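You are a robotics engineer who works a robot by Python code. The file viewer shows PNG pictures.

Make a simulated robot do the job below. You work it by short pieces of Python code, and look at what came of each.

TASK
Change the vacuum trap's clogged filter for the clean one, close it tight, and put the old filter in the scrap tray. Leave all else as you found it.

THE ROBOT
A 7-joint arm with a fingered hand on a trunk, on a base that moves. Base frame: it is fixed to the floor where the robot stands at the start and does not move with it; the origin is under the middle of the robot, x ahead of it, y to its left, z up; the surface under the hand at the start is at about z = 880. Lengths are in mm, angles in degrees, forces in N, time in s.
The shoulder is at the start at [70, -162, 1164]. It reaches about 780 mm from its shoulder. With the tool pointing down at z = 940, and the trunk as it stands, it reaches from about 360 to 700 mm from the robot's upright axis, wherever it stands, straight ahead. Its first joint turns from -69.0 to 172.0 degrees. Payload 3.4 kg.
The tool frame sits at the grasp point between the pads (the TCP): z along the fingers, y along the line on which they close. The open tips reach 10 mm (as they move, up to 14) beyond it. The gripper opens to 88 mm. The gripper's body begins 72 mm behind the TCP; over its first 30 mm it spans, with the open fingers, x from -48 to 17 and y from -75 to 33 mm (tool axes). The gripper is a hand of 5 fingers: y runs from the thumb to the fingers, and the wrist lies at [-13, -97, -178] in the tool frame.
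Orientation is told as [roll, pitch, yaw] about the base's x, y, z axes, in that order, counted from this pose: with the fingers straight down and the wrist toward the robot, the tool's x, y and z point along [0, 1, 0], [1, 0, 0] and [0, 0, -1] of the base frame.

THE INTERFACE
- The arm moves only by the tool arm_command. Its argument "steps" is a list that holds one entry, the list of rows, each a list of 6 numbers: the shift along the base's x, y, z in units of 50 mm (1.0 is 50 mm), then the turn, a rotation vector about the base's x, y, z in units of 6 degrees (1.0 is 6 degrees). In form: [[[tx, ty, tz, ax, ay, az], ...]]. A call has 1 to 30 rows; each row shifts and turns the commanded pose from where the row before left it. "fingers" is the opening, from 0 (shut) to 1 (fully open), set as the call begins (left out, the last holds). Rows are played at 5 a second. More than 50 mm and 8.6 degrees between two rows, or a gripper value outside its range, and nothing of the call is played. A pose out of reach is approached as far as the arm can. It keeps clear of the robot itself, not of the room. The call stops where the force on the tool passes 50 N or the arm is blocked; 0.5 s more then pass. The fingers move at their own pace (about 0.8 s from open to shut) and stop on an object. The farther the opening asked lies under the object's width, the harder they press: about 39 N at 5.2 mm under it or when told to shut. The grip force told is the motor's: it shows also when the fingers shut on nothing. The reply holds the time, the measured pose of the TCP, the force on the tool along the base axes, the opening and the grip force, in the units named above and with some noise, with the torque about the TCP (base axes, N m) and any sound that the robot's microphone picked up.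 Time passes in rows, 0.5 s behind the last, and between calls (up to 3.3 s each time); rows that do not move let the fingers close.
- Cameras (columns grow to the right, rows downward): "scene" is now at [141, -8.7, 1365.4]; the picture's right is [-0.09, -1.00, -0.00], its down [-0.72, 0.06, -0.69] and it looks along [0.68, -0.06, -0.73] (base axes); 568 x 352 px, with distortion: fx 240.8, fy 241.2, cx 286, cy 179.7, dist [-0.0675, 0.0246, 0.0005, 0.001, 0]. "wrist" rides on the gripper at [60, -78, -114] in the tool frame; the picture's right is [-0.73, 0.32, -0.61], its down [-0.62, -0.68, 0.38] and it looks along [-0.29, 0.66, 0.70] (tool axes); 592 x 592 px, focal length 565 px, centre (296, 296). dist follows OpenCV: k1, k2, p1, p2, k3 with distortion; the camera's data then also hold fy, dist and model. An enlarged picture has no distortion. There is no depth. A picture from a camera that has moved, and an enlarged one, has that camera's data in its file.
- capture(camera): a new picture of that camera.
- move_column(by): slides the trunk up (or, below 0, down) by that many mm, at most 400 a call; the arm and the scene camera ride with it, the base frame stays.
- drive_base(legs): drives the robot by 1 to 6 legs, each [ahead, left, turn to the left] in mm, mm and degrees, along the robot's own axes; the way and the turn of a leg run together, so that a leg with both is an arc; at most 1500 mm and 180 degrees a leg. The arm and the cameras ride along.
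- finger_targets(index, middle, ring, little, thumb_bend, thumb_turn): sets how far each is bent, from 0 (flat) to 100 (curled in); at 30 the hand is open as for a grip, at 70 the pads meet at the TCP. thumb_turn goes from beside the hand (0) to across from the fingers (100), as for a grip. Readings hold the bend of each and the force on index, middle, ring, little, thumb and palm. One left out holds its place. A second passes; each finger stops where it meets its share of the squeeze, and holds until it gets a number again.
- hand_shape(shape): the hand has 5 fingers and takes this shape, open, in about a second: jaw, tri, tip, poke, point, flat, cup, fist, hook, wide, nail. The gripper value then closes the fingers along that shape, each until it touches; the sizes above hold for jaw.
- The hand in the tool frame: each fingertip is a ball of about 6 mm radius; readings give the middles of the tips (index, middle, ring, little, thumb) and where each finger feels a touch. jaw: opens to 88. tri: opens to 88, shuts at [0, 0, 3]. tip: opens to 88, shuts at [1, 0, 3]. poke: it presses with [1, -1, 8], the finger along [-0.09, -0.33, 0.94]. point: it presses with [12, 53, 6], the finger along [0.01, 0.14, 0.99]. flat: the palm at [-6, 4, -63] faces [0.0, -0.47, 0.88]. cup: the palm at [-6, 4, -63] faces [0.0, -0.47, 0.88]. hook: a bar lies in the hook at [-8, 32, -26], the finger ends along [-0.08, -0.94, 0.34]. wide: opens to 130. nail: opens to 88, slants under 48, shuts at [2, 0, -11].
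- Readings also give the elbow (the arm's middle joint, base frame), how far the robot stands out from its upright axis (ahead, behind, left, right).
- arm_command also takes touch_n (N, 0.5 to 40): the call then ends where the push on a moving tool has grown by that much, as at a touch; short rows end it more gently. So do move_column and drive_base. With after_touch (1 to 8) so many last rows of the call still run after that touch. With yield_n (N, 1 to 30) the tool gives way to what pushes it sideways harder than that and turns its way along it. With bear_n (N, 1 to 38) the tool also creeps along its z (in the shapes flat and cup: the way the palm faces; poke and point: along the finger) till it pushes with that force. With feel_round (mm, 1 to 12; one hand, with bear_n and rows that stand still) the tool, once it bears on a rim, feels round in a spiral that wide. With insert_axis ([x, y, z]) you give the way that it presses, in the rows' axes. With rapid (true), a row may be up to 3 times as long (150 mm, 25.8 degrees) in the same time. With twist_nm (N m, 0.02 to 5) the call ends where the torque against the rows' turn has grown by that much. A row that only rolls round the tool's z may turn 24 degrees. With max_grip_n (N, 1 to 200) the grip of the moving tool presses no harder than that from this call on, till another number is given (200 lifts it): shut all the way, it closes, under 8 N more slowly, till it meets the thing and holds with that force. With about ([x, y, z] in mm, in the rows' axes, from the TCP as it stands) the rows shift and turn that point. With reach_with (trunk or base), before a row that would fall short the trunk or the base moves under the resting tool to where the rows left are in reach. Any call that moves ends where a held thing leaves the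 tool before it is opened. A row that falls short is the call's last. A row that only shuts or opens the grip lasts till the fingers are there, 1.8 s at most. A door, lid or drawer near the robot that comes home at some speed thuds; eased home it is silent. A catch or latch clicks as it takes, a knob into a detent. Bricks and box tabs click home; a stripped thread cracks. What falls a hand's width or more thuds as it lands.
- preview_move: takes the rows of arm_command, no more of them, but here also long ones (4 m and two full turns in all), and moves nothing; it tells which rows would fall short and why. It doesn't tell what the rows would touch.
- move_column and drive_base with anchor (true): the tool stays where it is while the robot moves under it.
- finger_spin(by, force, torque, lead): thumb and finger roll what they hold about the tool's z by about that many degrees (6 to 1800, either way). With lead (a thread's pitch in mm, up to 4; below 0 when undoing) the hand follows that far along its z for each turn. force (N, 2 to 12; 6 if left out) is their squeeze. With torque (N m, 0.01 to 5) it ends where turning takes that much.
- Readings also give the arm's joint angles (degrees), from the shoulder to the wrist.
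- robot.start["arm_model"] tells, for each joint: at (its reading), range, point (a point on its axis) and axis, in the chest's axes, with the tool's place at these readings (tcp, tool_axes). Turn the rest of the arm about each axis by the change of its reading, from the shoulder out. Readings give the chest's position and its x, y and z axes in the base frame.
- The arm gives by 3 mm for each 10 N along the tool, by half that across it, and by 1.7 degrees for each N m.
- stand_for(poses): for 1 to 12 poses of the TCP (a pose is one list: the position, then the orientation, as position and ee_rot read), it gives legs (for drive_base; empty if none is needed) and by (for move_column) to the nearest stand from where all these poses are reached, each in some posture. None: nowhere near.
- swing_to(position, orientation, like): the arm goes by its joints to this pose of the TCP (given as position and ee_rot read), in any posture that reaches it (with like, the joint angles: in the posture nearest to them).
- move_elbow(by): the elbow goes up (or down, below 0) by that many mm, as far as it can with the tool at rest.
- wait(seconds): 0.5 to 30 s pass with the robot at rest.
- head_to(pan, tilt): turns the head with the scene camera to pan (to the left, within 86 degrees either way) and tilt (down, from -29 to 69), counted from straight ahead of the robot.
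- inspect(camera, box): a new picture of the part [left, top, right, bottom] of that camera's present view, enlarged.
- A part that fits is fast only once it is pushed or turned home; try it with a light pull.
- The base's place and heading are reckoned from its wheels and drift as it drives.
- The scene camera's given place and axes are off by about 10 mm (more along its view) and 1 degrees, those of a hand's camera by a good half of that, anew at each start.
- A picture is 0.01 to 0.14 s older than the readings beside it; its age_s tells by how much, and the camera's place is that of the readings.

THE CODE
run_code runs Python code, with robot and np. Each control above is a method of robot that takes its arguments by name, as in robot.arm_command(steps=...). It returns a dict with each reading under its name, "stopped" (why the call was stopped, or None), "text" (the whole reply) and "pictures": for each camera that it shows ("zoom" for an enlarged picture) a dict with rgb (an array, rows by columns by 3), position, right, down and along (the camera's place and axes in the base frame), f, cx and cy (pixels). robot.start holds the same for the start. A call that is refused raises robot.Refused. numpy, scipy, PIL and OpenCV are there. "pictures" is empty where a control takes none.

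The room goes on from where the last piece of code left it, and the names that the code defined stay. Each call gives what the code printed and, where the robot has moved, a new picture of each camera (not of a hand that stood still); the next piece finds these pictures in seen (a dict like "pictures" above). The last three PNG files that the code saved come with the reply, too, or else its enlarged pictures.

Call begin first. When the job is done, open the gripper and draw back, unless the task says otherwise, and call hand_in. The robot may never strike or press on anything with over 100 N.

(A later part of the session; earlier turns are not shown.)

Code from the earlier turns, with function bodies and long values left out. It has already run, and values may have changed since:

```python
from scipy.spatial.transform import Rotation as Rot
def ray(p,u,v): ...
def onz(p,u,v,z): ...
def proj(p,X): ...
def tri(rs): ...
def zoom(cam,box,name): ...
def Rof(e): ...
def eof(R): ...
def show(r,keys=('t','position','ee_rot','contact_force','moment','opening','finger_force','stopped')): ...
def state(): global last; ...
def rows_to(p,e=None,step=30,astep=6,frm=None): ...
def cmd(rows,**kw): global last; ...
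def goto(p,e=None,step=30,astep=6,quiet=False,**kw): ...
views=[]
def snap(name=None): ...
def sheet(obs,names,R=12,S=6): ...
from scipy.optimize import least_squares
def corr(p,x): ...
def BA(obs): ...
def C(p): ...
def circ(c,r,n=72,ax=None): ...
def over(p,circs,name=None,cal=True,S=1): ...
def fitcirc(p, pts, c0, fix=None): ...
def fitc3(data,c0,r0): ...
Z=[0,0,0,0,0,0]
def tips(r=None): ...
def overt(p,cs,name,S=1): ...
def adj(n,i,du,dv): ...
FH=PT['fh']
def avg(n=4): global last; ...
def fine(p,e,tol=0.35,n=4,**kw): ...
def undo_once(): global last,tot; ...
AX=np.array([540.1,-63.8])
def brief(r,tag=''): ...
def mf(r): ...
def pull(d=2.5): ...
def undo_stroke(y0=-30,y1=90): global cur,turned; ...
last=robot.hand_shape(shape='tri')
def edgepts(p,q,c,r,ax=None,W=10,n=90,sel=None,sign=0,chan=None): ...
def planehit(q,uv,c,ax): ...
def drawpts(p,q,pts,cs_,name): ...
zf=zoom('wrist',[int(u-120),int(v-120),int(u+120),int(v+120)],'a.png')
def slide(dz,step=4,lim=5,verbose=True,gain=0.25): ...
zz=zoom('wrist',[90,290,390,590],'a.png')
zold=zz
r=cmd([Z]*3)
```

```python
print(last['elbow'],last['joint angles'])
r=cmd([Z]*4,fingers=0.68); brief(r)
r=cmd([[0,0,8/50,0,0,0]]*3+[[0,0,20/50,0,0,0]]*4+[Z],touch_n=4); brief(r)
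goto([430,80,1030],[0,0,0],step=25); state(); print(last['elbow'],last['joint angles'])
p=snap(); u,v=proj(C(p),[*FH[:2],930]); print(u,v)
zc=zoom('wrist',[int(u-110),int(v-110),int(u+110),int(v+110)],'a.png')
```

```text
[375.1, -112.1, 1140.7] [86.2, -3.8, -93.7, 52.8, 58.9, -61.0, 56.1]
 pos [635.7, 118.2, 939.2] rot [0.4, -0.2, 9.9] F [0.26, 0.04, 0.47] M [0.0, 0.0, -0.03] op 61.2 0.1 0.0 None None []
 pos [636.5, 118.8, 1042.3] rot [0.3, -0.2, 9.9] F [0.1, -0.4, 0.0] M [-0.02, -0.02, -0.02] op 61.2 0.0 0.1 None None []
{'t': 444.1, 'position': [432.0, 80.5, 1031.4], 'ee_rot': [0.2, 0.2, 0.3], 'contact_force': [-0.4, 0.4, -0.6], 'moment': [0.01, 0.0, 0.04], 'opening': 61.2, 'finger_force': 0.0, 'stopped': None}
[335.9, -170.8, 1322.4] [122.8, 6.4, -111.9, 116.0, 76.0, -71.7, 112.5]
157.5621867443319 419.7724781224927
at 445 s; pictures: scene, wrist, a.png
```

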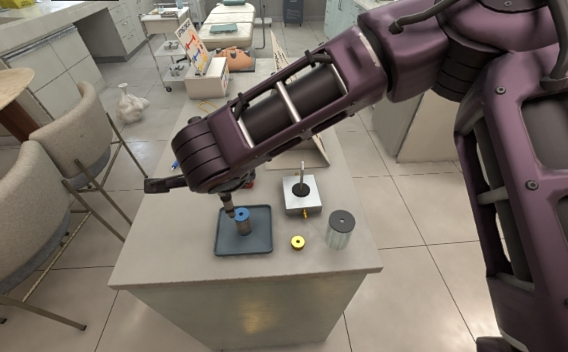

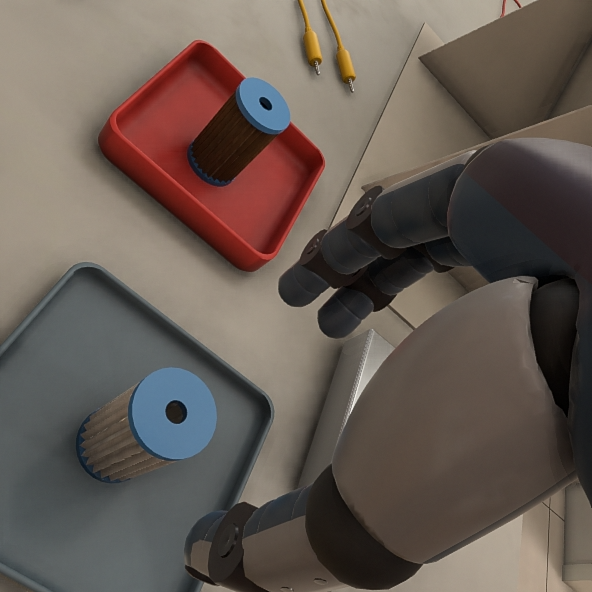

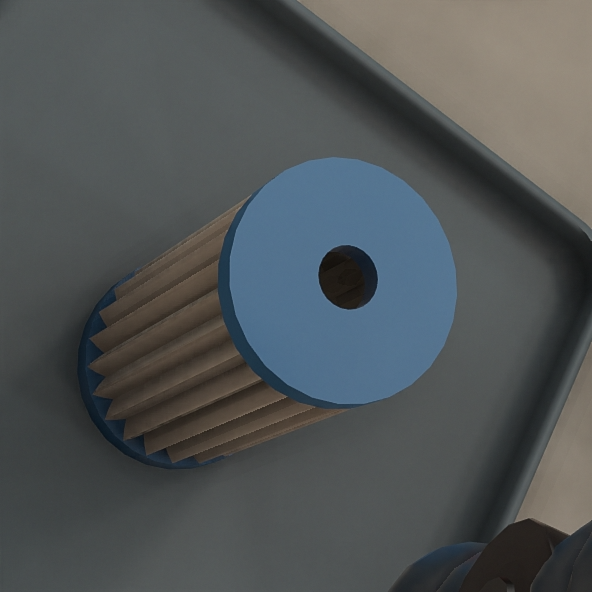

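```python
print(onz(C(zc),348,277,946.3))
FC=np.array([451.9,78.3])
goto([*FC,975],[0,0,0],step=15)
goto([*FC,937.5],[0,0,0],step=8,touch_n=3)
r=cmd([Z]*2);brief(r)
zc1=zoom('wrist',[90,290,390,590],'a.png')
r=cmd([Z]*4,fingers=0,max_grip_n=7); brief(r)
r=cmd([Z]*3,fingers=0,max_grip_n=11); brief(r)
GC=dict(r)
zc2=zoom('wrist',[90,290,390,590],'b.png')
r=cmd([[0,0,3/50,0,0,0]]*3+[[0,0,10/50,0,0,0]]*2+[Z,Z]); brief(r)
zc3=zoom('wrist',[90,290,390,590],'c.png')
```

```text
[451.33  77.79 946.3 ]
{'t': 445.9, 'position': [452.0, 78.4, 974.4], 'ee_rot': [0.0, -0.1, 0.2], 'contact_force': [-1.1, -0.6, 0.8], 'moment': [0.0, 0.01, -0.02], 'opening': 61.2, 'finger_force': 0.1, 'stopped': None}
{'t': 447.8, 'position': [452.4, 78.6, 938.0], 'ee_rot': [0.0, 0.0, -0.3], 'contact_force': [0.3, -0.4, -0.9], 'moment': [0.03, -0.01, -0.02], 'opening': 61.2, 'finger_force': 0.1, 'stopped': None}
 pos [452.3, 78.6, 938.3] rot [0.1, 0.0, -0.3] F [0.27, 0.12, 0.33] M [0.04, 0.01, -0.02] op 61.2 0.0 0.0 None None []
 pos [452.4, 78.5, 938.5] rot [0.1, -0.1, -0.3] F [0.01, 0.07, 0.15] M [0.01, -0.01, 0.03] op 25.1 2.8 5.4 [[6.4, 13.4, 3.7], [-5.5, 12.8, 3.0], None, None, [-0.6, -20.1, 2.6]] None []
 pos [452.4, 78.5, 938.3] rot [0.1, -0.1, -0.3] F [-0.13, -0.15, 0.07] M [0.0, 0.0, 0.02] op 26.2 4.4 7.9 [[5.6, 14.1, 4.4], [-4.9, 13.2, 2.8], None, None, [0.3, -20.3, 2.0]] None []
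 pos [452.6, 78.1, 968.2] rot [0.1, -0.1, -0.3] F [-0.55, -0.05, 0.25] M [0.0, 0.01, 0.04] op 26.2 4.5 7.9 [[5.5, 13.5, 4.0], [-5.4, 13.1, 4.1], None, None, [0.4, -20.1, 2.4]] None []
at 453 s; pictures: scene, wrist, a.png, b.png, c.png
```

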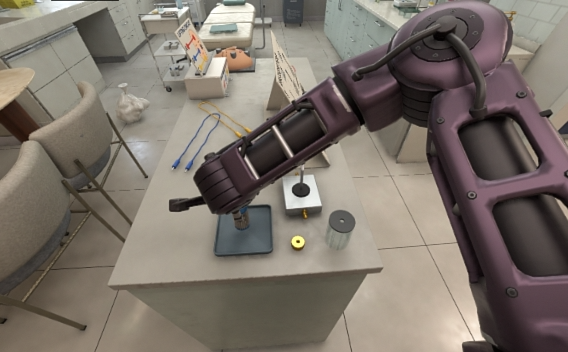

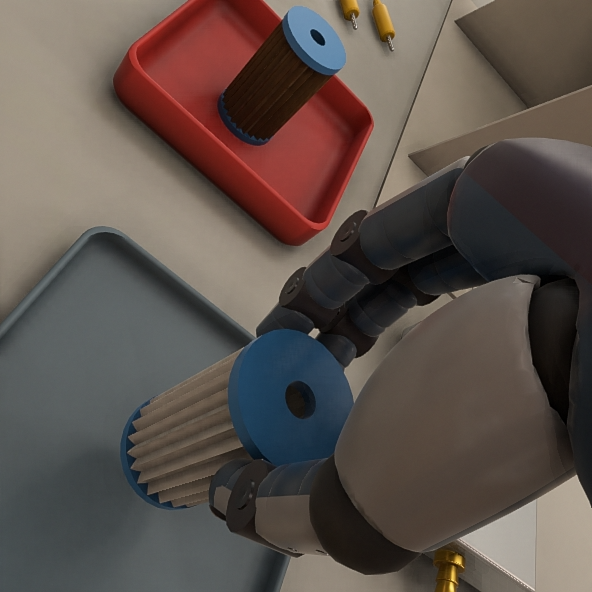

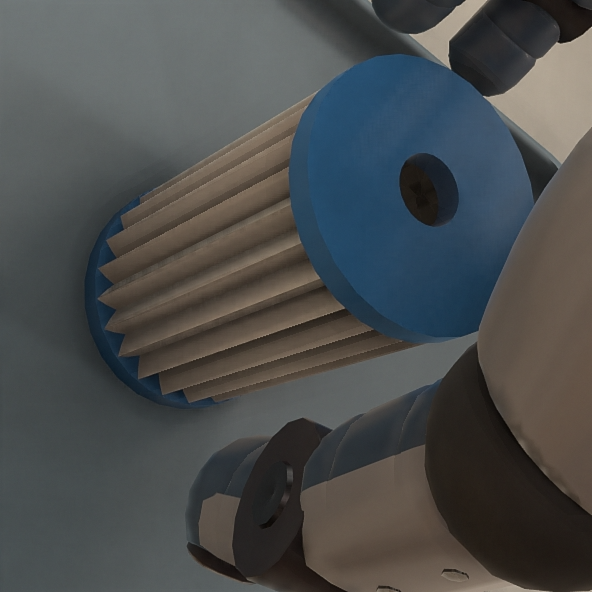

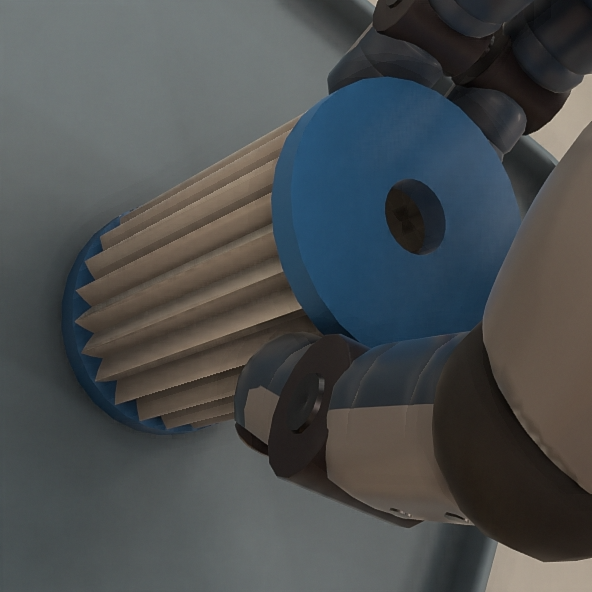

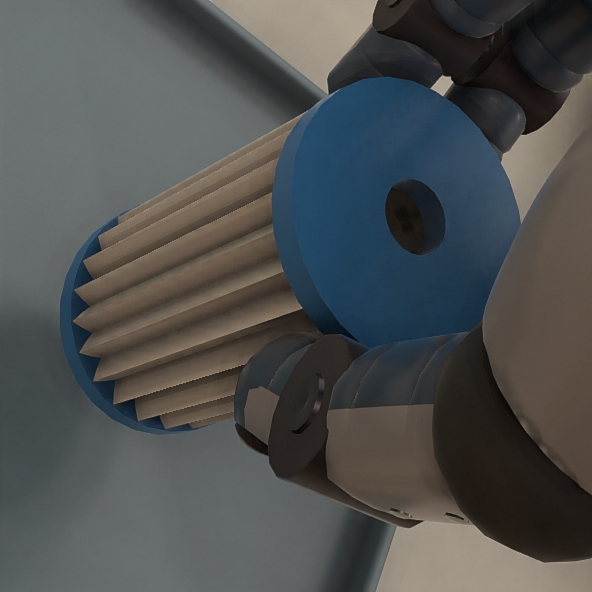

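```python
def toolcam0():
    Ps=[];As=[]
    for v in views:
        q=C(v);R=Rof(v['e']);Ps.append(R.T@(q['position']-v['tcp']));As.append(R.T@np.array([q['right'],q['down'],q['along']]).T)
    A=np.mean(As,0);U,_,Vt=np.linalg.svd(A)
    return np.mean(Ps,0),U@Vt,np.std(Ps,0)
TP,TA,sd=toolcam0();print(TP,sd)
def T(p):
    q=dict(p);q['position']=TP;q['right'],q['down'],q['along']=TA.T;return q
def axof(a): 
    v=np.array([a[0],a[1],1.]);return v/np.linalg.norm(v)
def fitcyl(p,q,x0,circles,sgn=1,iters=(14,6,3),name=None,prior=None):
    # x=(cx,cy,cz,ax,ay); circles=[(offset along the axis,radius,selector)]
    x=np.array(x0,float)
    for W in iters:
        ax=axof(x[3:5])*sgn
        E=[edgepts(p,q,x[:3]+ax*o,r,ax,W=W,sel=s,n=120) for o,r,s in circles]
        def res(x):
            ax=axof(x[3:5])*sgn;out=[]
            for (o,r,s),pts in zip(circles,E):
                c=x[:3]+ax*o
                for uv in pts: out.append(np.linalg.norm(planehit(q,uv,c,ax)-c)-r)
            if prior is not None: out+=list(prior(x))
            return np.array(out)
        s=least_squares(res,x,loss='soft_l1',f_scale=0.1);x=s.x
    ax=axof(x[3:5])*sgn
    if name: drawpts(p,q,np.vstack([e for e in E if len(e)]),[(x[:3]+ax*o,r,72,ax) for o,r,_ in circles],name)
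    return x,np.median(np.abs(s.fun)),[len(e) for e in E]
FL=62.4
def fcircles(p):
    return [(0,17.65,lambda u:u[1]<300 and u[0]<505),(0,4.6,None),(FL,17.65,lambda u:u[0]<100 or (u[1]>400 and u[0]<170))]
for nm,pp,x0 in [('free',zc1,[0,0,-8,0,0]),('held',zc3,[0.5,-3,-8,0,0]),('old',zold,[1,-2,-7,0,0])]:
    x,e,n=fitcyl(pp,T(pp),x0,fcircles(pp),name={'free':'a.png','held':'b.png','old':'c.png'}[nm])
    print(nm,x[:3],np.degrees(x[3:]),'bottom',x[:3]+axof(x[3:])*FL,e,n)
```

```text
[  55.5   -73.02 -110.13] [0.87 0.73 0.66]
free [-0.42  1.38 -8.48] [-0.06 -0.1 ] bottom [-0.49  1.26 53.92] 0.02923972415561593 [62, 120, 24]
held [ 0.06 -3.1  -8.62] [ 0.94 -0.67] bottom [ 1.08 -3.83 53.77] 0.03341336215274815 [64, 120, 47]
old [ 2.89 -0.84 -6.37] [-0.42 -0.42] bottom [ 2.44 -1.29 56.03] 0.028242760049148607 [89, 120, 45]
at 453 s; pictures: a.png, b.png, c.png
```

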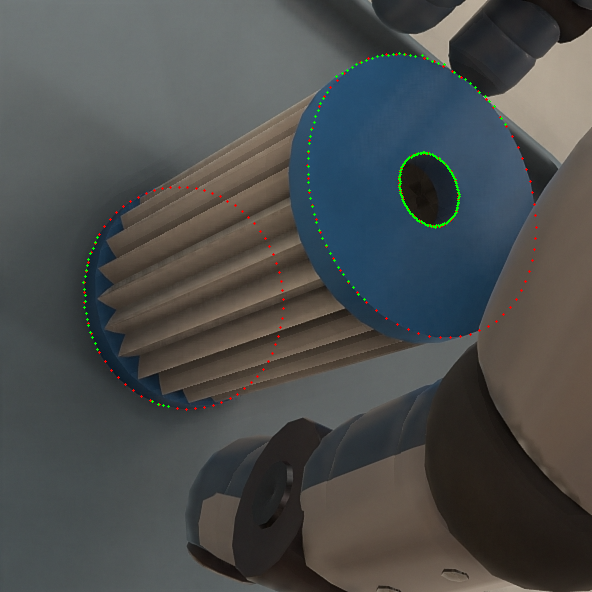

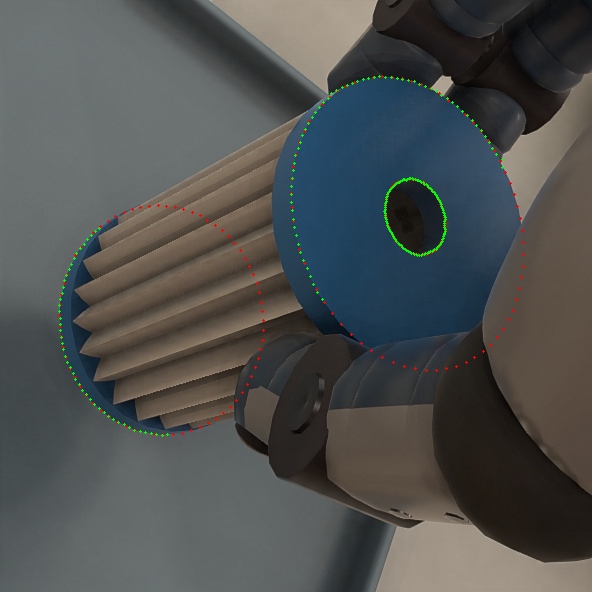

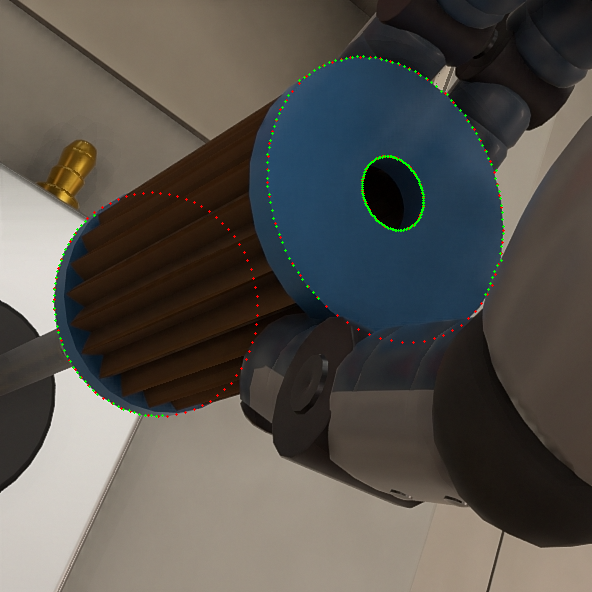

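```python
def inhand_filter(x0,name=None):
    pp=robot.inspect(camera='wrist',box=[90,290,390,590])['pictures']['zoom']
    x,e,n=fitcyl(pp,T(pp),x0,fcircles(pp),name=name)
    print('filter',x[:3],np.degrees(x[3:]),'bottom',x[:3]+axof(x[3:])*FL,e,n);return x
def level_e(axt,yaw=0):
    R=Rof([0,0,yaw]); d=R@axt; rv=np.cross(d,[0,0,-1.]); return eof(Rot.from_rotvec(rv).as_matrix()@R)
XF=inhand_filter([0,-3,-8.6,0.016,-0.012])
EF=level_e(axof(XF[3:]));BF=XF[:3]+axof(XF[3:])*FL
RODR=np.array([540.6,-63.9,1006.5])
def tcp_for(Pw,Pt,e): return np.array(Pw)-Rof(e)@np.array(Pt)
print(EF,tcp_for(RODR,BF,EF))
goto([455,78,1105],step=20)
goto(tcp_for(RODR+[0,0,45],BF,EF),EF,step=15); state(); show(last)
XF=inhand_filter(XF,'b.png')
zr=zoom('wrist',[0,392,200,592],'a.png')
```

```text
filter [ 0.07 -3.11 -8.63] [ 0.93 -0.66] bottom [ 1.09 -3.83 53.76] 0.03191987797325435 [64, 120, 47]
[-0.93 -0.66  0.01] [ 543.81  -64.11 1060.31]
{'t': 455.0, 'position': [453.4, 79.3, 1103.3], 'ee_rot': [0.1, -0.1, -0.3], 'contact_force': [0.2, -0.2, -0.3], 'moment': [0.04, 0.01, 0.01], 'opening': 26.2, 'finger_force': 7.8, 'stopped': None}
{'t': 458.7, 'position': [544.1, -65.3, 1107.0], 'ee_rot': [-1.2, -0.6, -0.1], 'contact_force': [-0.8, 0.1, -0.4], 'moment': [-0.01, -0.01, -0.02], 'opening': 26.4, 'finger_force': 8.0, 'stopped': None}
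{'t': 459.2, 'position': [544.1, -65.4, 1106.9], 'ee_rot': [-1.2, -0.6, -0.1], 'contact_force': [-0.5, 0.2, 0.0], 'moment': [-0.01, -0.03, -0.02], 'opening': 26.4, 'finger_force': 8.0, 'stopped': None}
filter [ 0.17 -3.55 -8.67] [-0.42  0.12] bottom [-0.28 -3.42 53.73] 0.029035515031914372 [62, 120, 43]
at 459 s; pictures: scene, wrist, b.png, a.png
```

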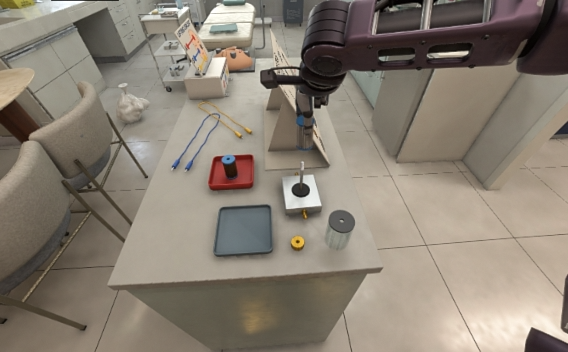

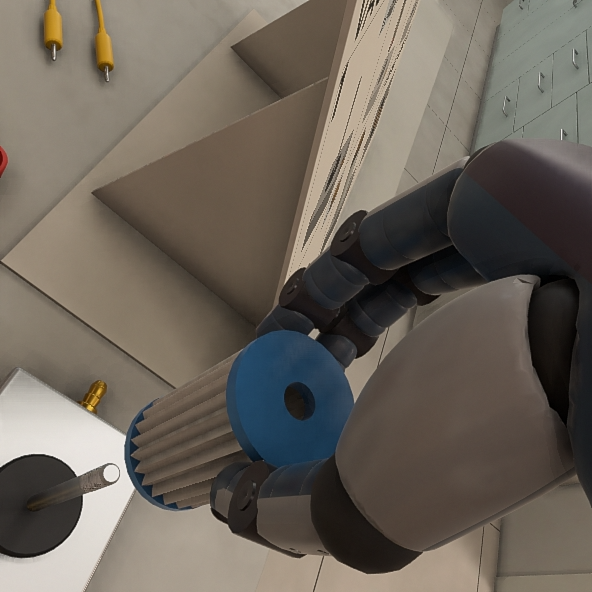

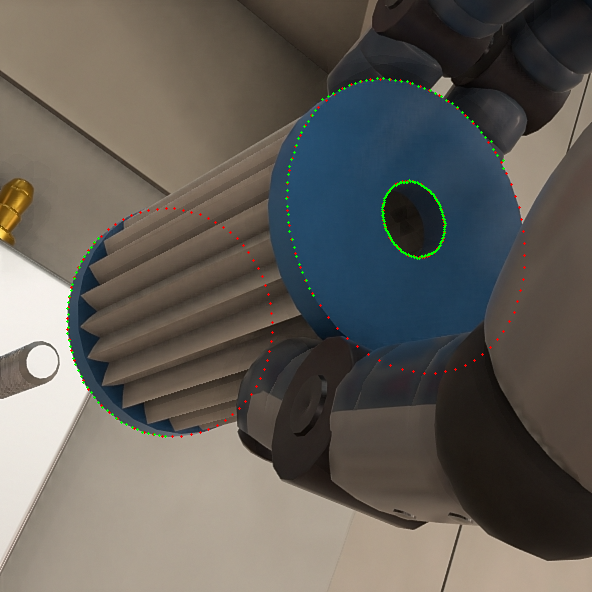

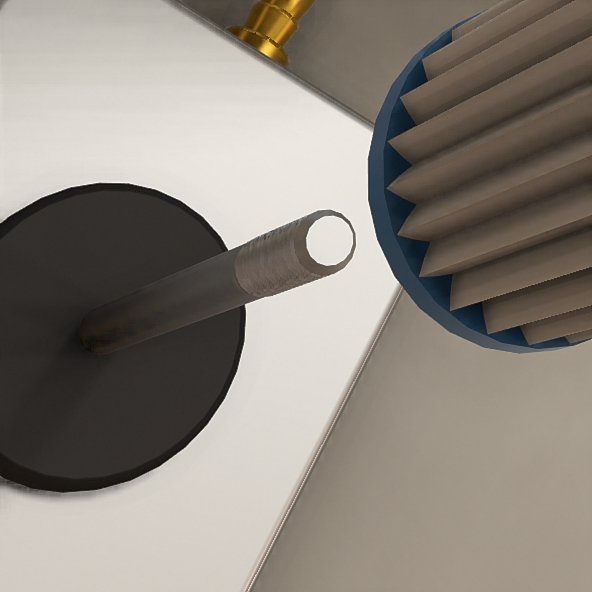

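```python
def t2w(p,Xt):
    q=C(p);A=np.array([q['right'],q['down'],q['along']]).T
    return q['position']+A@TA.T@(np.array(Xt)-TP)
def t2wd(p,d):
    q=C(p);A=np.array([q['right'],q['down'],q['along']]).T
    return A@TA.T@np.array(d)
tipw=onz(C(zr),330,240,1006.5); print('rod tip',tipw,'tcp by camera',t2w(zr,[0,0,0]),'read',last['position'])
BF=XF[:3]+axof(XF[3:])*FL
print('bottom',t2w(zr,BF),'axis',t2wd(zr,axof(XF[3:])))
def rel(d,rv=(0,0,0),n=None,about=None,tail=2,**kw):
    d=np.array(d,float);rv=np.array(rv,float)
    n=n or int(max(1,np.ceil(np.linalg.norm(d)/8),np.ceil(np.linalg.norm(rv)/3)))
    if about is not None: kw['about']=[float(a) for a in about]
    return cmd([[*map(float,d/n/50),*map(float,rv/n/6)]]*n+[Z]*tail,**kw)
def filt_state(name=None):
    global XF
    pp=robot.inspect(camera='wrist',box=[90,290,390,590])['pictures']['zoom']
    XF,e,n=fitcyl(pp,T(pp),XF,fcircles(pp),name=name)
    b=t2w(pp,XF[:3]+axof(XF[3:])*FL);a=t2wd(pp,axof(XF[3:]));t=t2w(pp,XF[:3])
    print('bottom',b,'top',t,'tilt',np.degrees(a[:2]),'in tool',XF[:3],'fit',round(e,3),n,'tcp cam',t2w(pp,[0,0,0]),'read',last['position'])
    return b,a,t
b,a,t=filt_state()
RT=np.array([540.5,-63.8,1006.5])
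rv=np.degrees(np.cross(a,[0,0,-1.]))
rel(RT+[0,0,20]-b,rv,about=b-np.array(last['position']))
b,a,t=filt_state()
rel(RT+[0,0,6]-b,n=4)
b,a,t=filt_state('a.png')
zs=zoom('scene',[272,125,332,200],'b.png')
```

```text
rod tip [ 539.83  -64.63 1006.5 ] tcp by camera [ 543.36  -65.43 1107.17] read [544.1, -65.4, 1106.9]
bottom [ 540.55  -66.86 1053.43] axis [ 0.01 -0.03 -1.  ]
bottom [ 540.55  -66.86 1053.43] top [ 539.71  -65.05 1115.8 ] tilt [ 0.77 -1.66] in tool [ 0.18 -3.55 -8.67] fit 0.029 [62, 120, 43] tcp cam [ 543.36  -65.43 1107.17] read [544.1, -65.4, 1106.9]
bottom [ 542.66  -61.28 1026.52] top [ 542.52  -61.71 1088.92] tilt [0.12 0.39] in tool [ 0.95 -3.7  -8.55] fit 0.026 [61, 120, 45] tcp cam [ 546.21  -62.6  1080.36] read [545.4, -62.8, 1080.1]
bottom [ 540.09  -64.18 1013.02] top [ 539.87  -64.37 1075.42] tilt [0.2  0.18] in tool [ 0.98 -3.72 -8.57] fit 0.027 [63, 120, 45] tcp cam [ 543.58  -65.33 1066.84] read [541.7, -64.3, 1065.8]
at 462 s; pictures: scene, wrist, a.png, b.png
```

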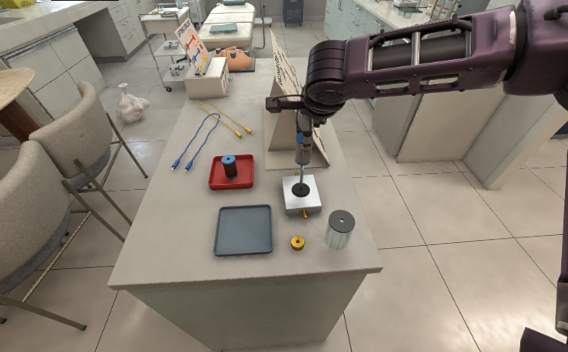

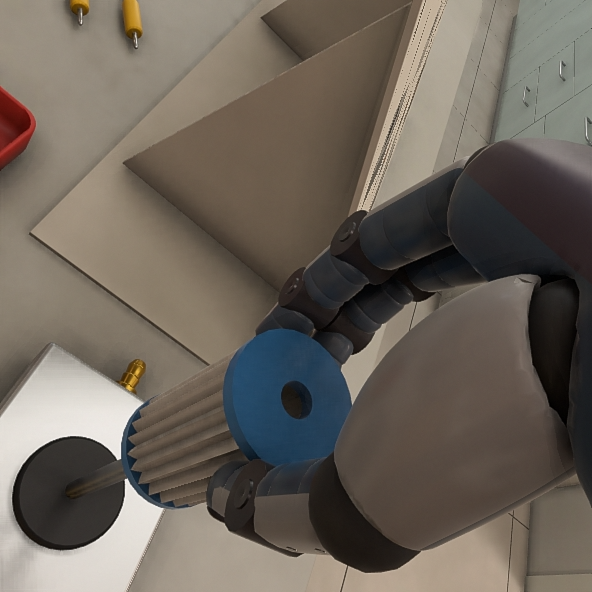

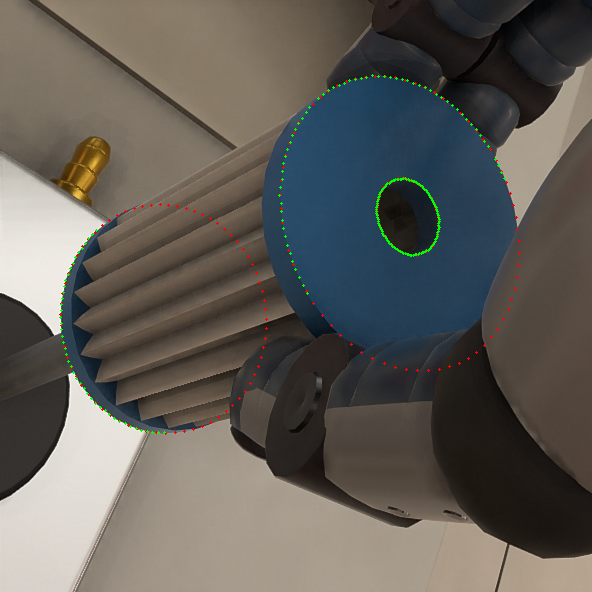

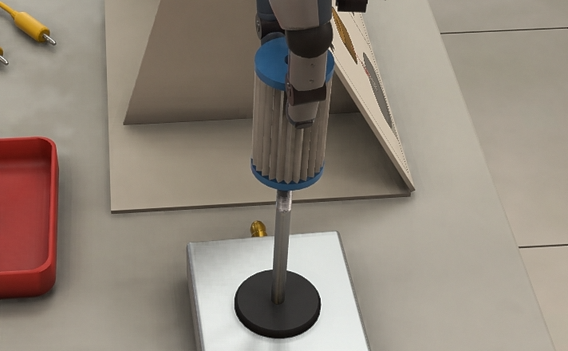

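```python
ok=slide(-14,step=2,lim=1.5)
b,a,t=filt_state('a.png')
zs=zoom('scene',[272,125,332,200],'b.png')
```

```text
[542.9, -64.4, 1063.1] [ 0.34 -0.35 -0.15] 26.0 None []
[543.4, -66.5, 1061.9] [-0.36  0.08 -0.19] 26.0 None []
[543.8, -65.3, 1059.0] [ 0.22 -0.16  0.24] 26.0 None []
[541.7, -65.0, 1057.7] [ 1.12  0.09 -0.23] 25.7 None []
[543.5, -66.1, 1055.7] [ 0.53  0.05 -0.38] 25.7 None []
[542.7, -66.7, 1053.7] [0.17 0.2  0.05] 25.7 None []
[543.0, -65.3, 1052.1] [-0.03  0.36 -0.29] 24.3 None []
bottom [539.24 -65.42 997.87] top [ 538.93  -64.61 1060.27] tilt [ 0.28 -0.74] in tool [ 1.72 -3.39 -8.23] fit 0.03 [65, 120, 44] tcp cam [ 542.31  -66.29 1052.03] read [543.0, -65.3, 1052.1]
at 470 s; pictures: scene, wrist, a.png, b.png
```

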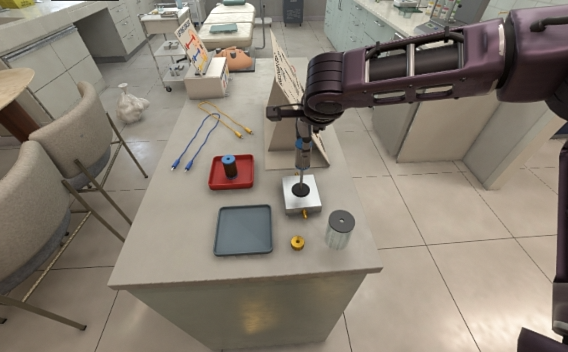

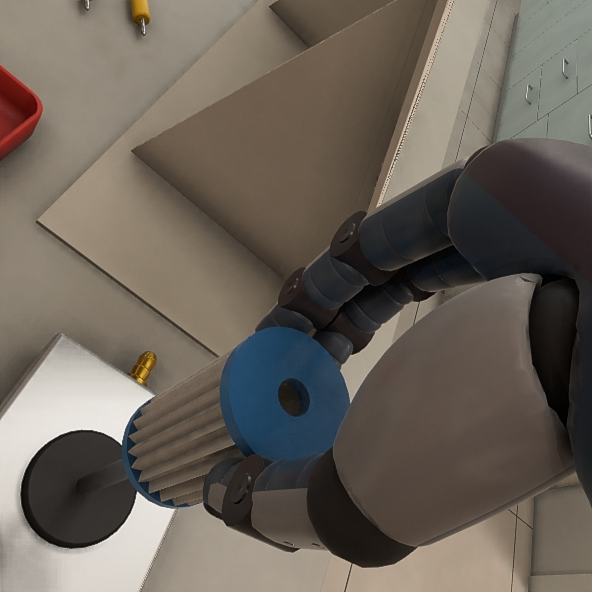

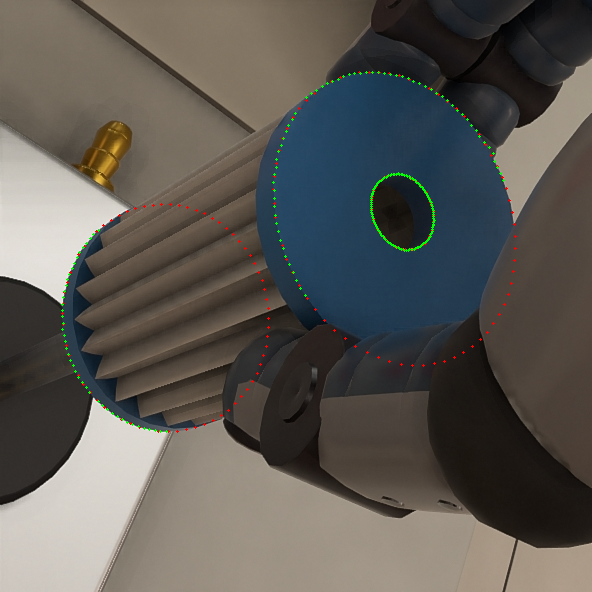

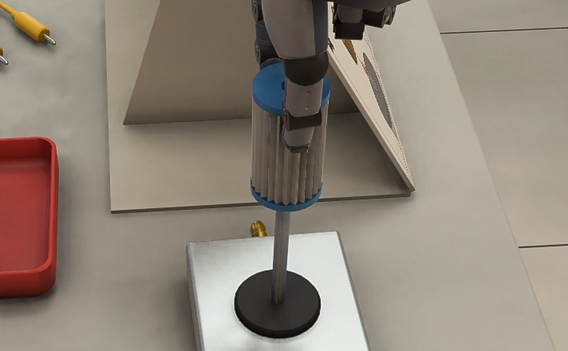

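```python
ok=slide(-44,step=4,lim=2)
print(last['touch'],last['fingertips'])
b,a,t=filt_state('a.png')
```

```text
[542.7, -66.2, 1047.0] [ 0.22 -0.02  0.26] 26.0 None []
[543.5, -67.0, 1042.7] [ 0.71  0.35 -0.31] 24.9 None []
[544.1, -66.1, 1040.3] [ 0.43  0.22 -0.39] 25.6 None []
[543.5, -66.3, 1034.5] [ 0.44  0.15 -0.41] 25.6 None []
[544.0, -66.2, 1032.3] [-0.05  0.29 -0.27] 25.7 None []
[544.7, -65.8, 1026.7] [ 0.53 -0.01 -0.03] 25.6 None []
[542.8, -65.3, 1023.0] [ 0.96  0.45 -0.12] 25.6 None []
[543.1, -67.0, 1020.7] [0.69 0.77 0.24] 25.4 None []
[544.3, -66.5, 1015.5] [0.33 0.76 0.  ] 25.4 None []
[544.3, -64.7, 1011.5] [ 0.11  0.18 -0.33] 25.4 None []
[544.4, -66.2, 1007.9] [-0.11 -0.23  0.  ] 25.7 None []
[[7.2, 12.7, 3.8], [-5.1, 12.0, 3.6], None, None, [1.3, -20.3, 2.7]] [[7.3, 17.3, 4.0], [-6.7, 16.4, 2.9], [-20.7, -2.4, -55.0], [-31.3, -4.1, -59.4], [0.7, -24.3, 3.4]]
bottom [539.96 -64.8  954.46] top [ 539.89  -64.66 1016.86] tilt [ 0.07 -0.13] in tool [ 1.15 -3.77 -8.56] fit 0.029 [66, 120, 47] tcp cam [ 543.65  -65.8  1008.3 ] read [544.4, -66.2, 1007.9]
at 482 s; pictures: scene, wrist, a.png
```

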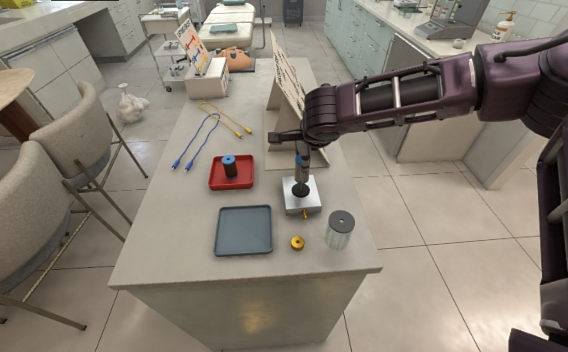

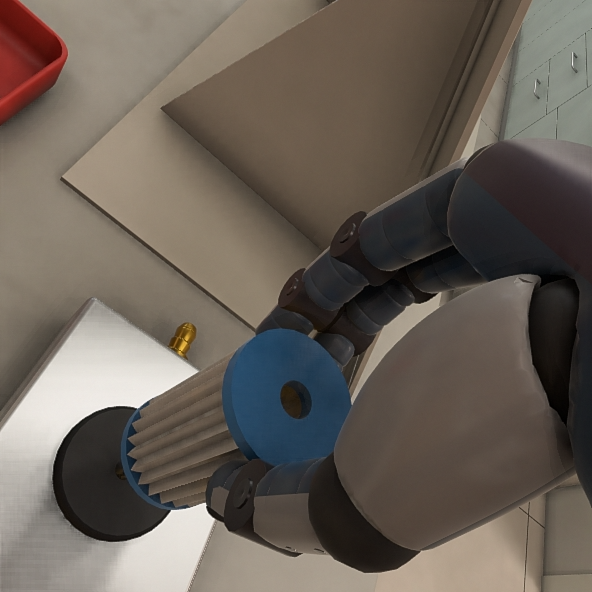

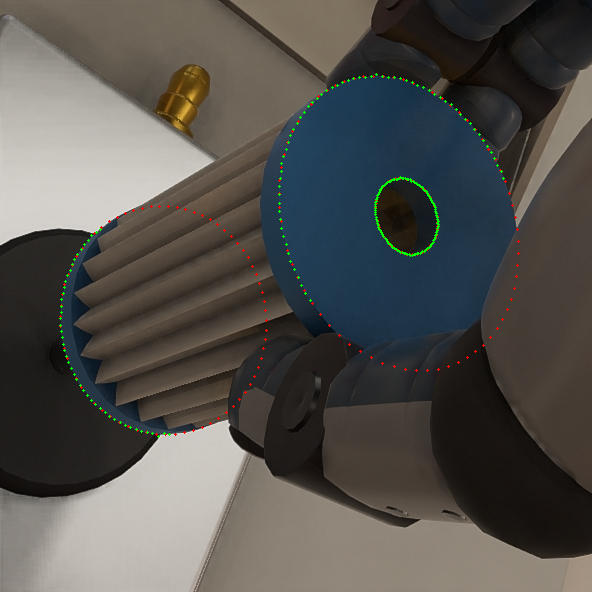

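```python
ok=slide(-15,step=3,lim=2)
if ok:
    ok=slide(-21,step=3,lim=2)
if ok:
    b,a,t=filt_state()
    ok=slide(-9,step=1.5,lim=2)
b,a,t=filt_state('a.png'); brief(last)
```

```text
[543.4, -65.2, 1004.2] [ 0.51 -0.07 -0.23] 25.7 None []
[541.8, -66.0, 1001.6] [ 0.95  0.02 -0.4 ] 25.5 None []
[543.9, -65.7, 997.9] [ 0.36  0.39 -0.11] 25.5 None []
[544.4, -64.9, 994.5] [-0.04  0.02 -0.14] 25.5 None []
[544.6, -66.1, 992.6] [0.07 0.13 0.16] 27.0 None []
[544.2, -65.7, 988.6] [-0.26 -0.21  0.02] 26.7 None []
[544.0, -64.9, 985.7] [-0.22 -0.15 -0.5 ] 26.9 None []
[544.2, -66.6, 982.9] [ 0.33  0.56 -0.22] 26.8 None []
[543.5, -65.4, 979.8] [-0.1  -0.01 -0.05] 26.8 None []
[544.5, -65.6, 977.1] [ 0.22  0.3  -0.01] 26.8 None []
[543.2, -66.1, 974.2] [-0.18  0.25 -0.24] 26.3 None []
[543.1, -66.1, 971.6] [-0.28 -0.02 -0.13] 25.5 None []
bottom [541.45 -66.61 917.44] top [541.17 -66.64 979.84] tilt [0.26 0.02] in tool [ 1.15 -3.33 -8.46] fit 0.035 [66, 104, 45] tcp cam [544.48 -67.76 971.37] read [543.1, -66.1, 971.6]
[543.5, -66.6, 968.8] [ 0.26  0.5  -0.16] 25.0 None []
[543.6, -66.5, 968.3] [-0.09 -0.17 -0.44] 25.0 None []
[543.1, -65.1, 967.0] [ 0.5  -0.75  2.66] 25.2 None []
LIMIT
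bottom [540.36 -64.   914.74] top [540.26 -64.07 977.14] tilt [0.09 0.06] in tool [ 0.87 -2.94 -8.79] fit 0.033 [64, 109, 30] tcp cam [543.2  -64.9  968.35] read [543.1, -65.1, 967.0]
 pos [543.1, -65.1, 967.0] rot [0.4, 0.0, -0.2] F [0.5, -0.75, 2.66] M [-0.03, -0.03, -0.02] op 25.2 5.4 10.9 [[7.1, 13.2, 4.1], [-5.0, 12.6, 3.6], None, None, [0.3, -20.0, 2.4]] None []
at 499 s; pictures: scene, wrist, a.png
```

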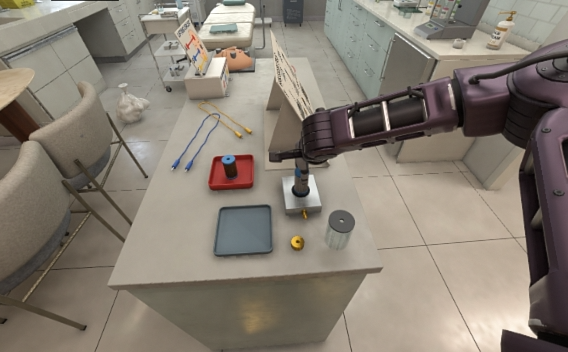

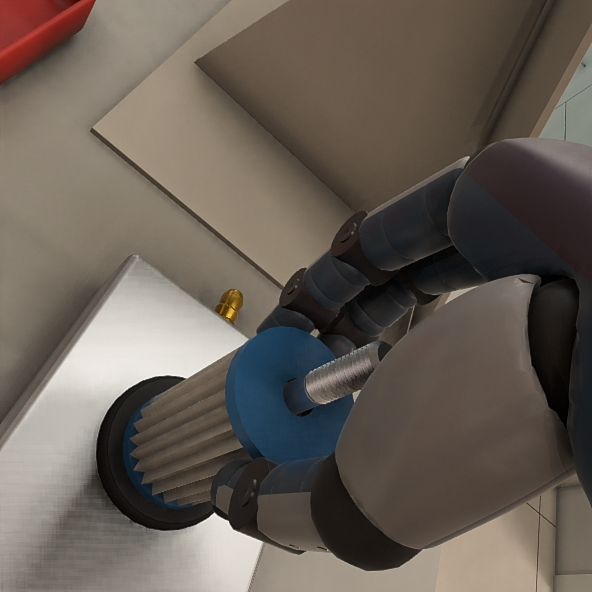

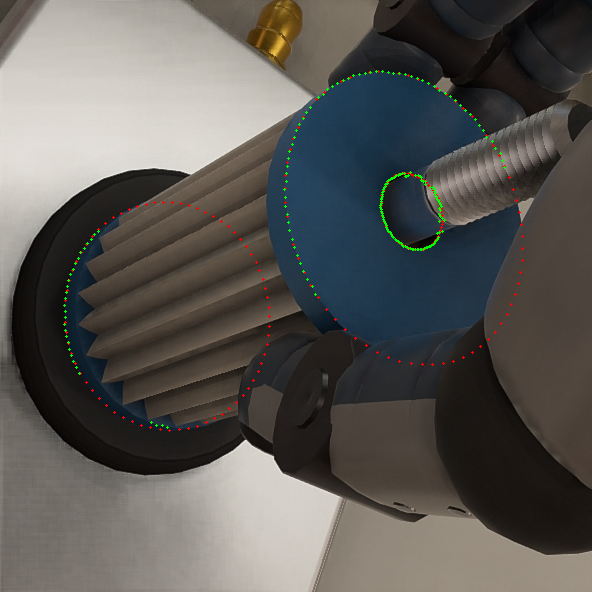

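```python
r=cmd([Z]*4,fingers=0.68); brief(r)
r=cmd([[0,0,8/50,0,0,0]]*3+[[0,0,20/50,0,0,0]]*3+[Z],touch_n=4); brief(r)
goto([500,-64,1060],[0,0,0]); state()
p=snap(); u,v=proj(C(p),[*AX,965])
zf2=zoom('wrist',[int(u-120),int(v-120),int(u+120),int(v+120)],'a.png')
def seat(pp,tip):
    q=C(pp); c=onz(q,*tip,1006.5)
    x,e,n=fitcyl(pp,q,[*c[:2],976,0,0],[(0,17.65,None),(FL,17.65,lambda u:u[0]<110)],sgn=-1,name='b.png')
    print('tip',c,'top',x[:3],np.degrees(x[3:]),e,n)
seat(zf,(429,209))
zs=zoom('scene',[272,150,366,260],'c.png')
```

```text
pos [543.0, -65.2, 967.8] rot [0.4, 0.1, -0.2] F [0.02, 0.17, 0.8] M [0.0, -0.02, 0.01] op 59.5 0.1 0.1 None None []
 pos [544.8, -65.9, 1050.3] rot [0.4, 0.1, -0.2] F [-0.5, -0.1, 0.0] M [0.02, 0.0, 0.02] op 59.5 0.0 0.0 None None []
{'t': 505.1, 'position': [498.4, -63.2, 1060.2], 'ee_rot': [0.2, -0.1, 0.2], 'contact_force': [0.1, 0.9, 0.0], 'moment': [-0.01, -0.01, 0.0], 'opening': 59.5, 'finger_force': 0.0, 'stopped': None}
tip [ 541.7  -63.5 1006.5] top [541.58 -63.52 976.45] [ 0.08 -0.01] 0.03737166431781702 [112, 27]
at 506 s; pictures: scene, wrist, a.png, b.png, c.png
```

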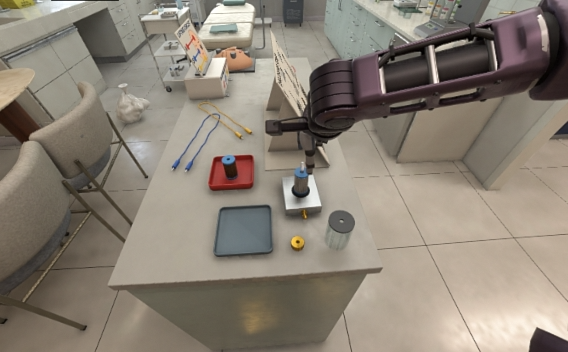

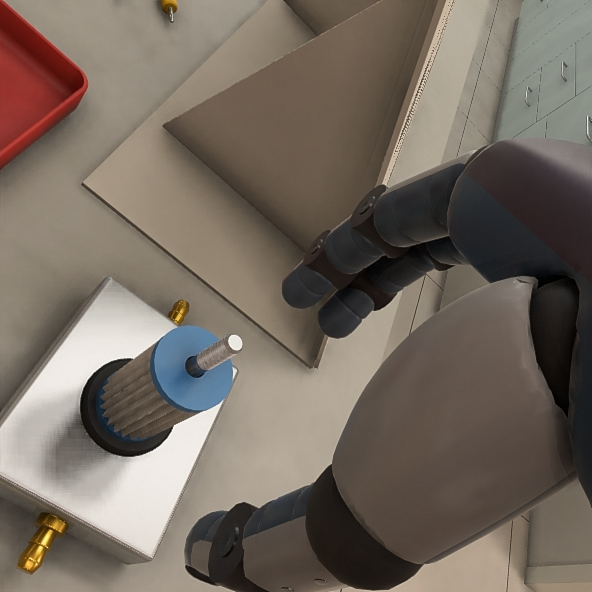

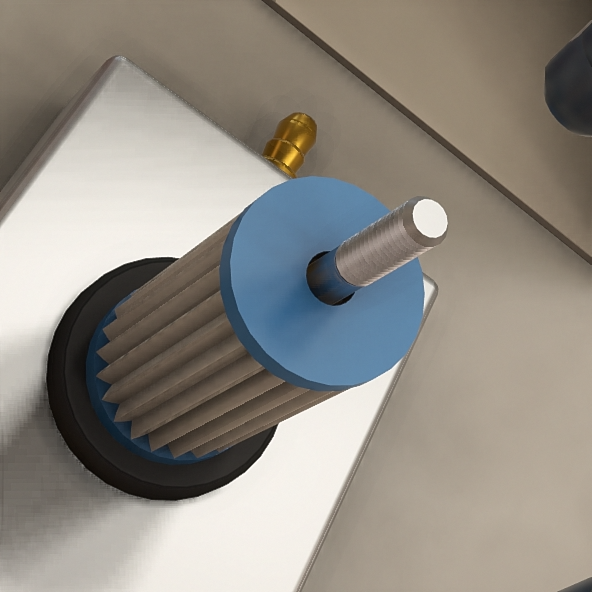

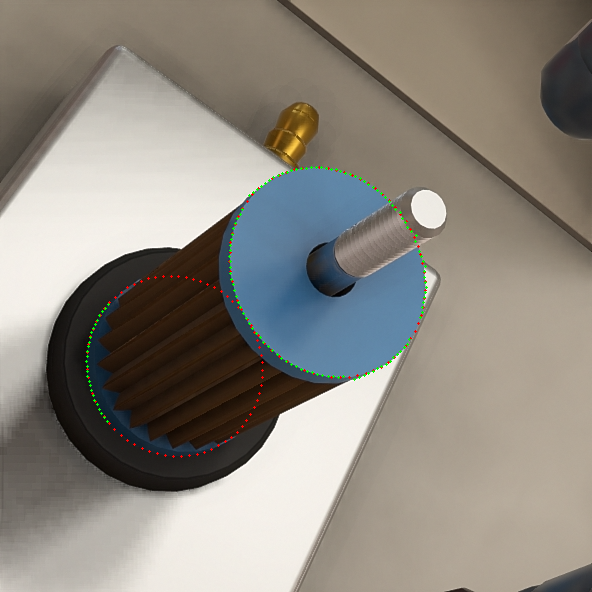

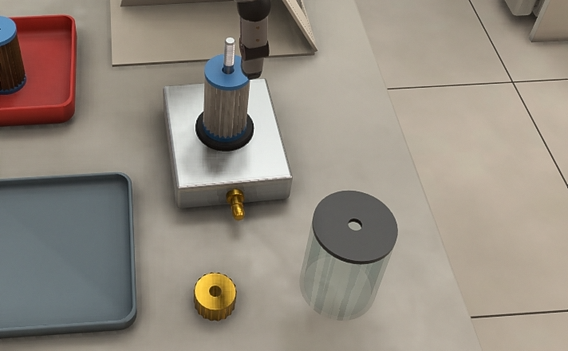

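```python
cmd([Z]*2,fingers=0.9)
goto([412,-130.5,1050],[0,0,0],step=20)
goto([412,-130.5,1000],[0,0,0],step=15); state()
pp=zoom('wrist',[90,290,390,590],'a.png')
def lcircles(): return [(0,27.3,lambda u:u[1]<380 and u[0]<480),(0,4.6,None)]
q=C(pp)
x,e,n=fitcyl(pp,q,[412,-130.5,959.7,0,0],lcircles(),sgn=-1,name='b.png',prior=lambda x:x[3:]*300,iters=(20,10,5,3))
print(x,e,n)
```

```text
{'t': 508.1, 'position': [412.3, -129.8, 1049.7], 'ee_rot': [0.3, 0.2, -0.2], 'contact_force': [0.3, -0.1, 0.5], 'moment': [-0.01, 0.0, 0.0], 'opening': 79.0, 'finger_force': 0.1, 'stopped': None}
{'t': 510.1, 'position': [413.2, -131.8, 1001.8], 'ee_rot': [-0.3, -0.2, 0.1], 'contact_force': [0.0, -0.7, -0.8], 'moment': [0.01, -0.02, 0.01], 'opening': 79.0, 'finger_force': 0.1, 'stopped': None}
[ 409.6  -131.79  958.6     0.      0.  ] 0.03588589325942637 [76, 110]
at 511 s; pictures: scene, wrist, a.png, b.png
```

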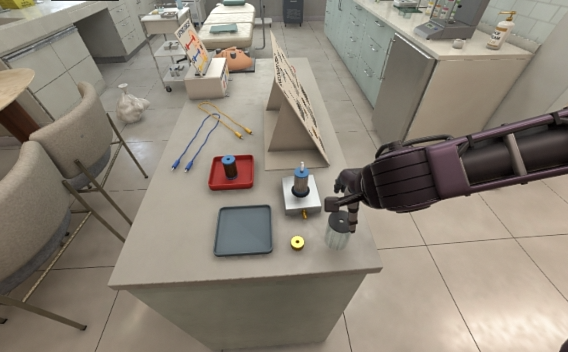

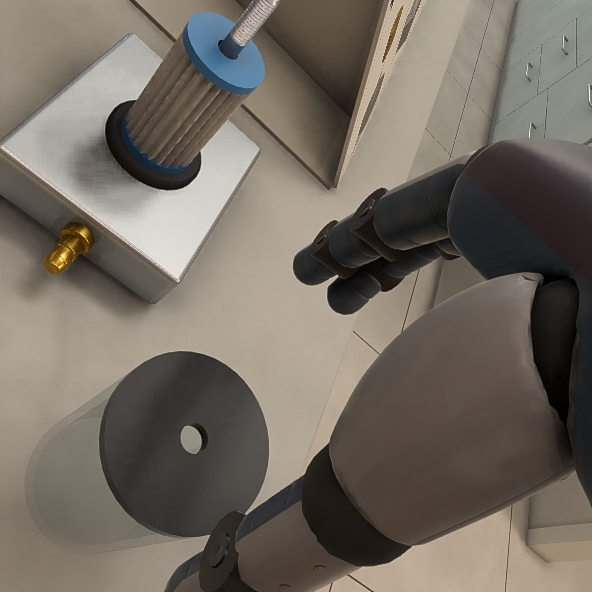

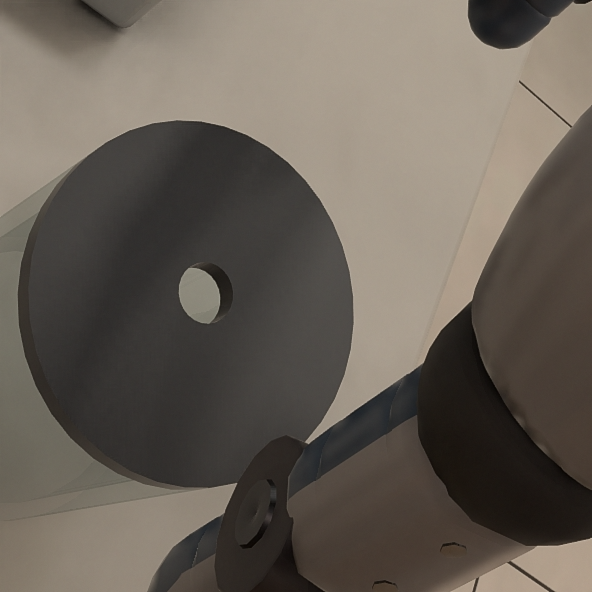

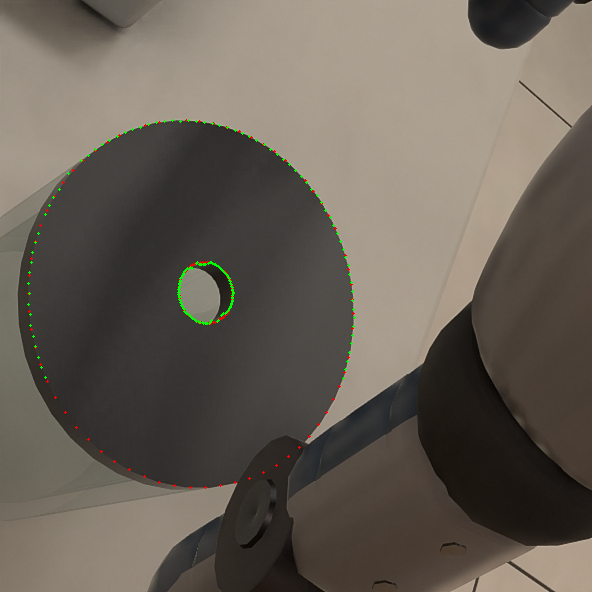

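```python
d=x[:3]-t2w(pp,[0,-0.5,-12]); print(d)
rel([d[0],d[1],-10]); r=rel([0,0,d[2]+10],touch_n=3); brief(r)
r=cmd([Z]*4,fingers=0,max_grip_n=7); brief(r)
r=cmd([Z]*3,fingers=0,max_grip_n=13); brief(r)
zb1=zoom('wrist',[70,260,400,590],'a.png')
r=cmd([[0,0,3/50,0,0,0]]*3+[[0,0,10/50,0,0,0]]*2+[Z,Z]); brief(r)
zb2=zoom('wrist',[70,260,400,590],'b.png')
```

```text
[ -1.56   0.79 -54.7 ]
 pos [410.5, -130.2, 946.6] rot [-0.3, -0.2, 0.1] F [-0.07, 0.14, 0.04] M [0.02, -0.02, -0.01] op 79.0 0.0 0.0 None None []
 pos [410.6, -130.2, 946.6] rot [-0.3, -0.2, 0.1] F [-0.18, 0.17, 0.08] M [0.03, -0.04, 0.0] op 46.9 3.2 6.7 [[5.6, 24.3, 2.4], [-6.2, 25.1, 2.8], None, None, [0.2, -28.1, 1.7]] None []
 pos [410.6, -130.2, 946.6] rot [-0.3, -0.2, 0.1] F [0.06, 0.04, 0.2] M [-0.01, -0.03, -0.01] op 45.0 6.2 12.3 [[5.9, 24.5, 3.1], [-6.4, 24.9, 2.6], None, None, [-1.2, -27.7, 2.0]] None []
 pos [410.9, -129.9, 976.3] rot [-0.3, -0.1, 0.1] F [-0.2, 0.2, -0.91] M [0.0, -0.03, 0.01] op 45.0 6.2 12.2 [[6.0, 23.8, 3.2], [-5.6, 25.6, 3.5], None, None, [-0.6, -27.9, 2.3]] None []
at 519 s; pictures: scene, wrist, a.png, b.png
```

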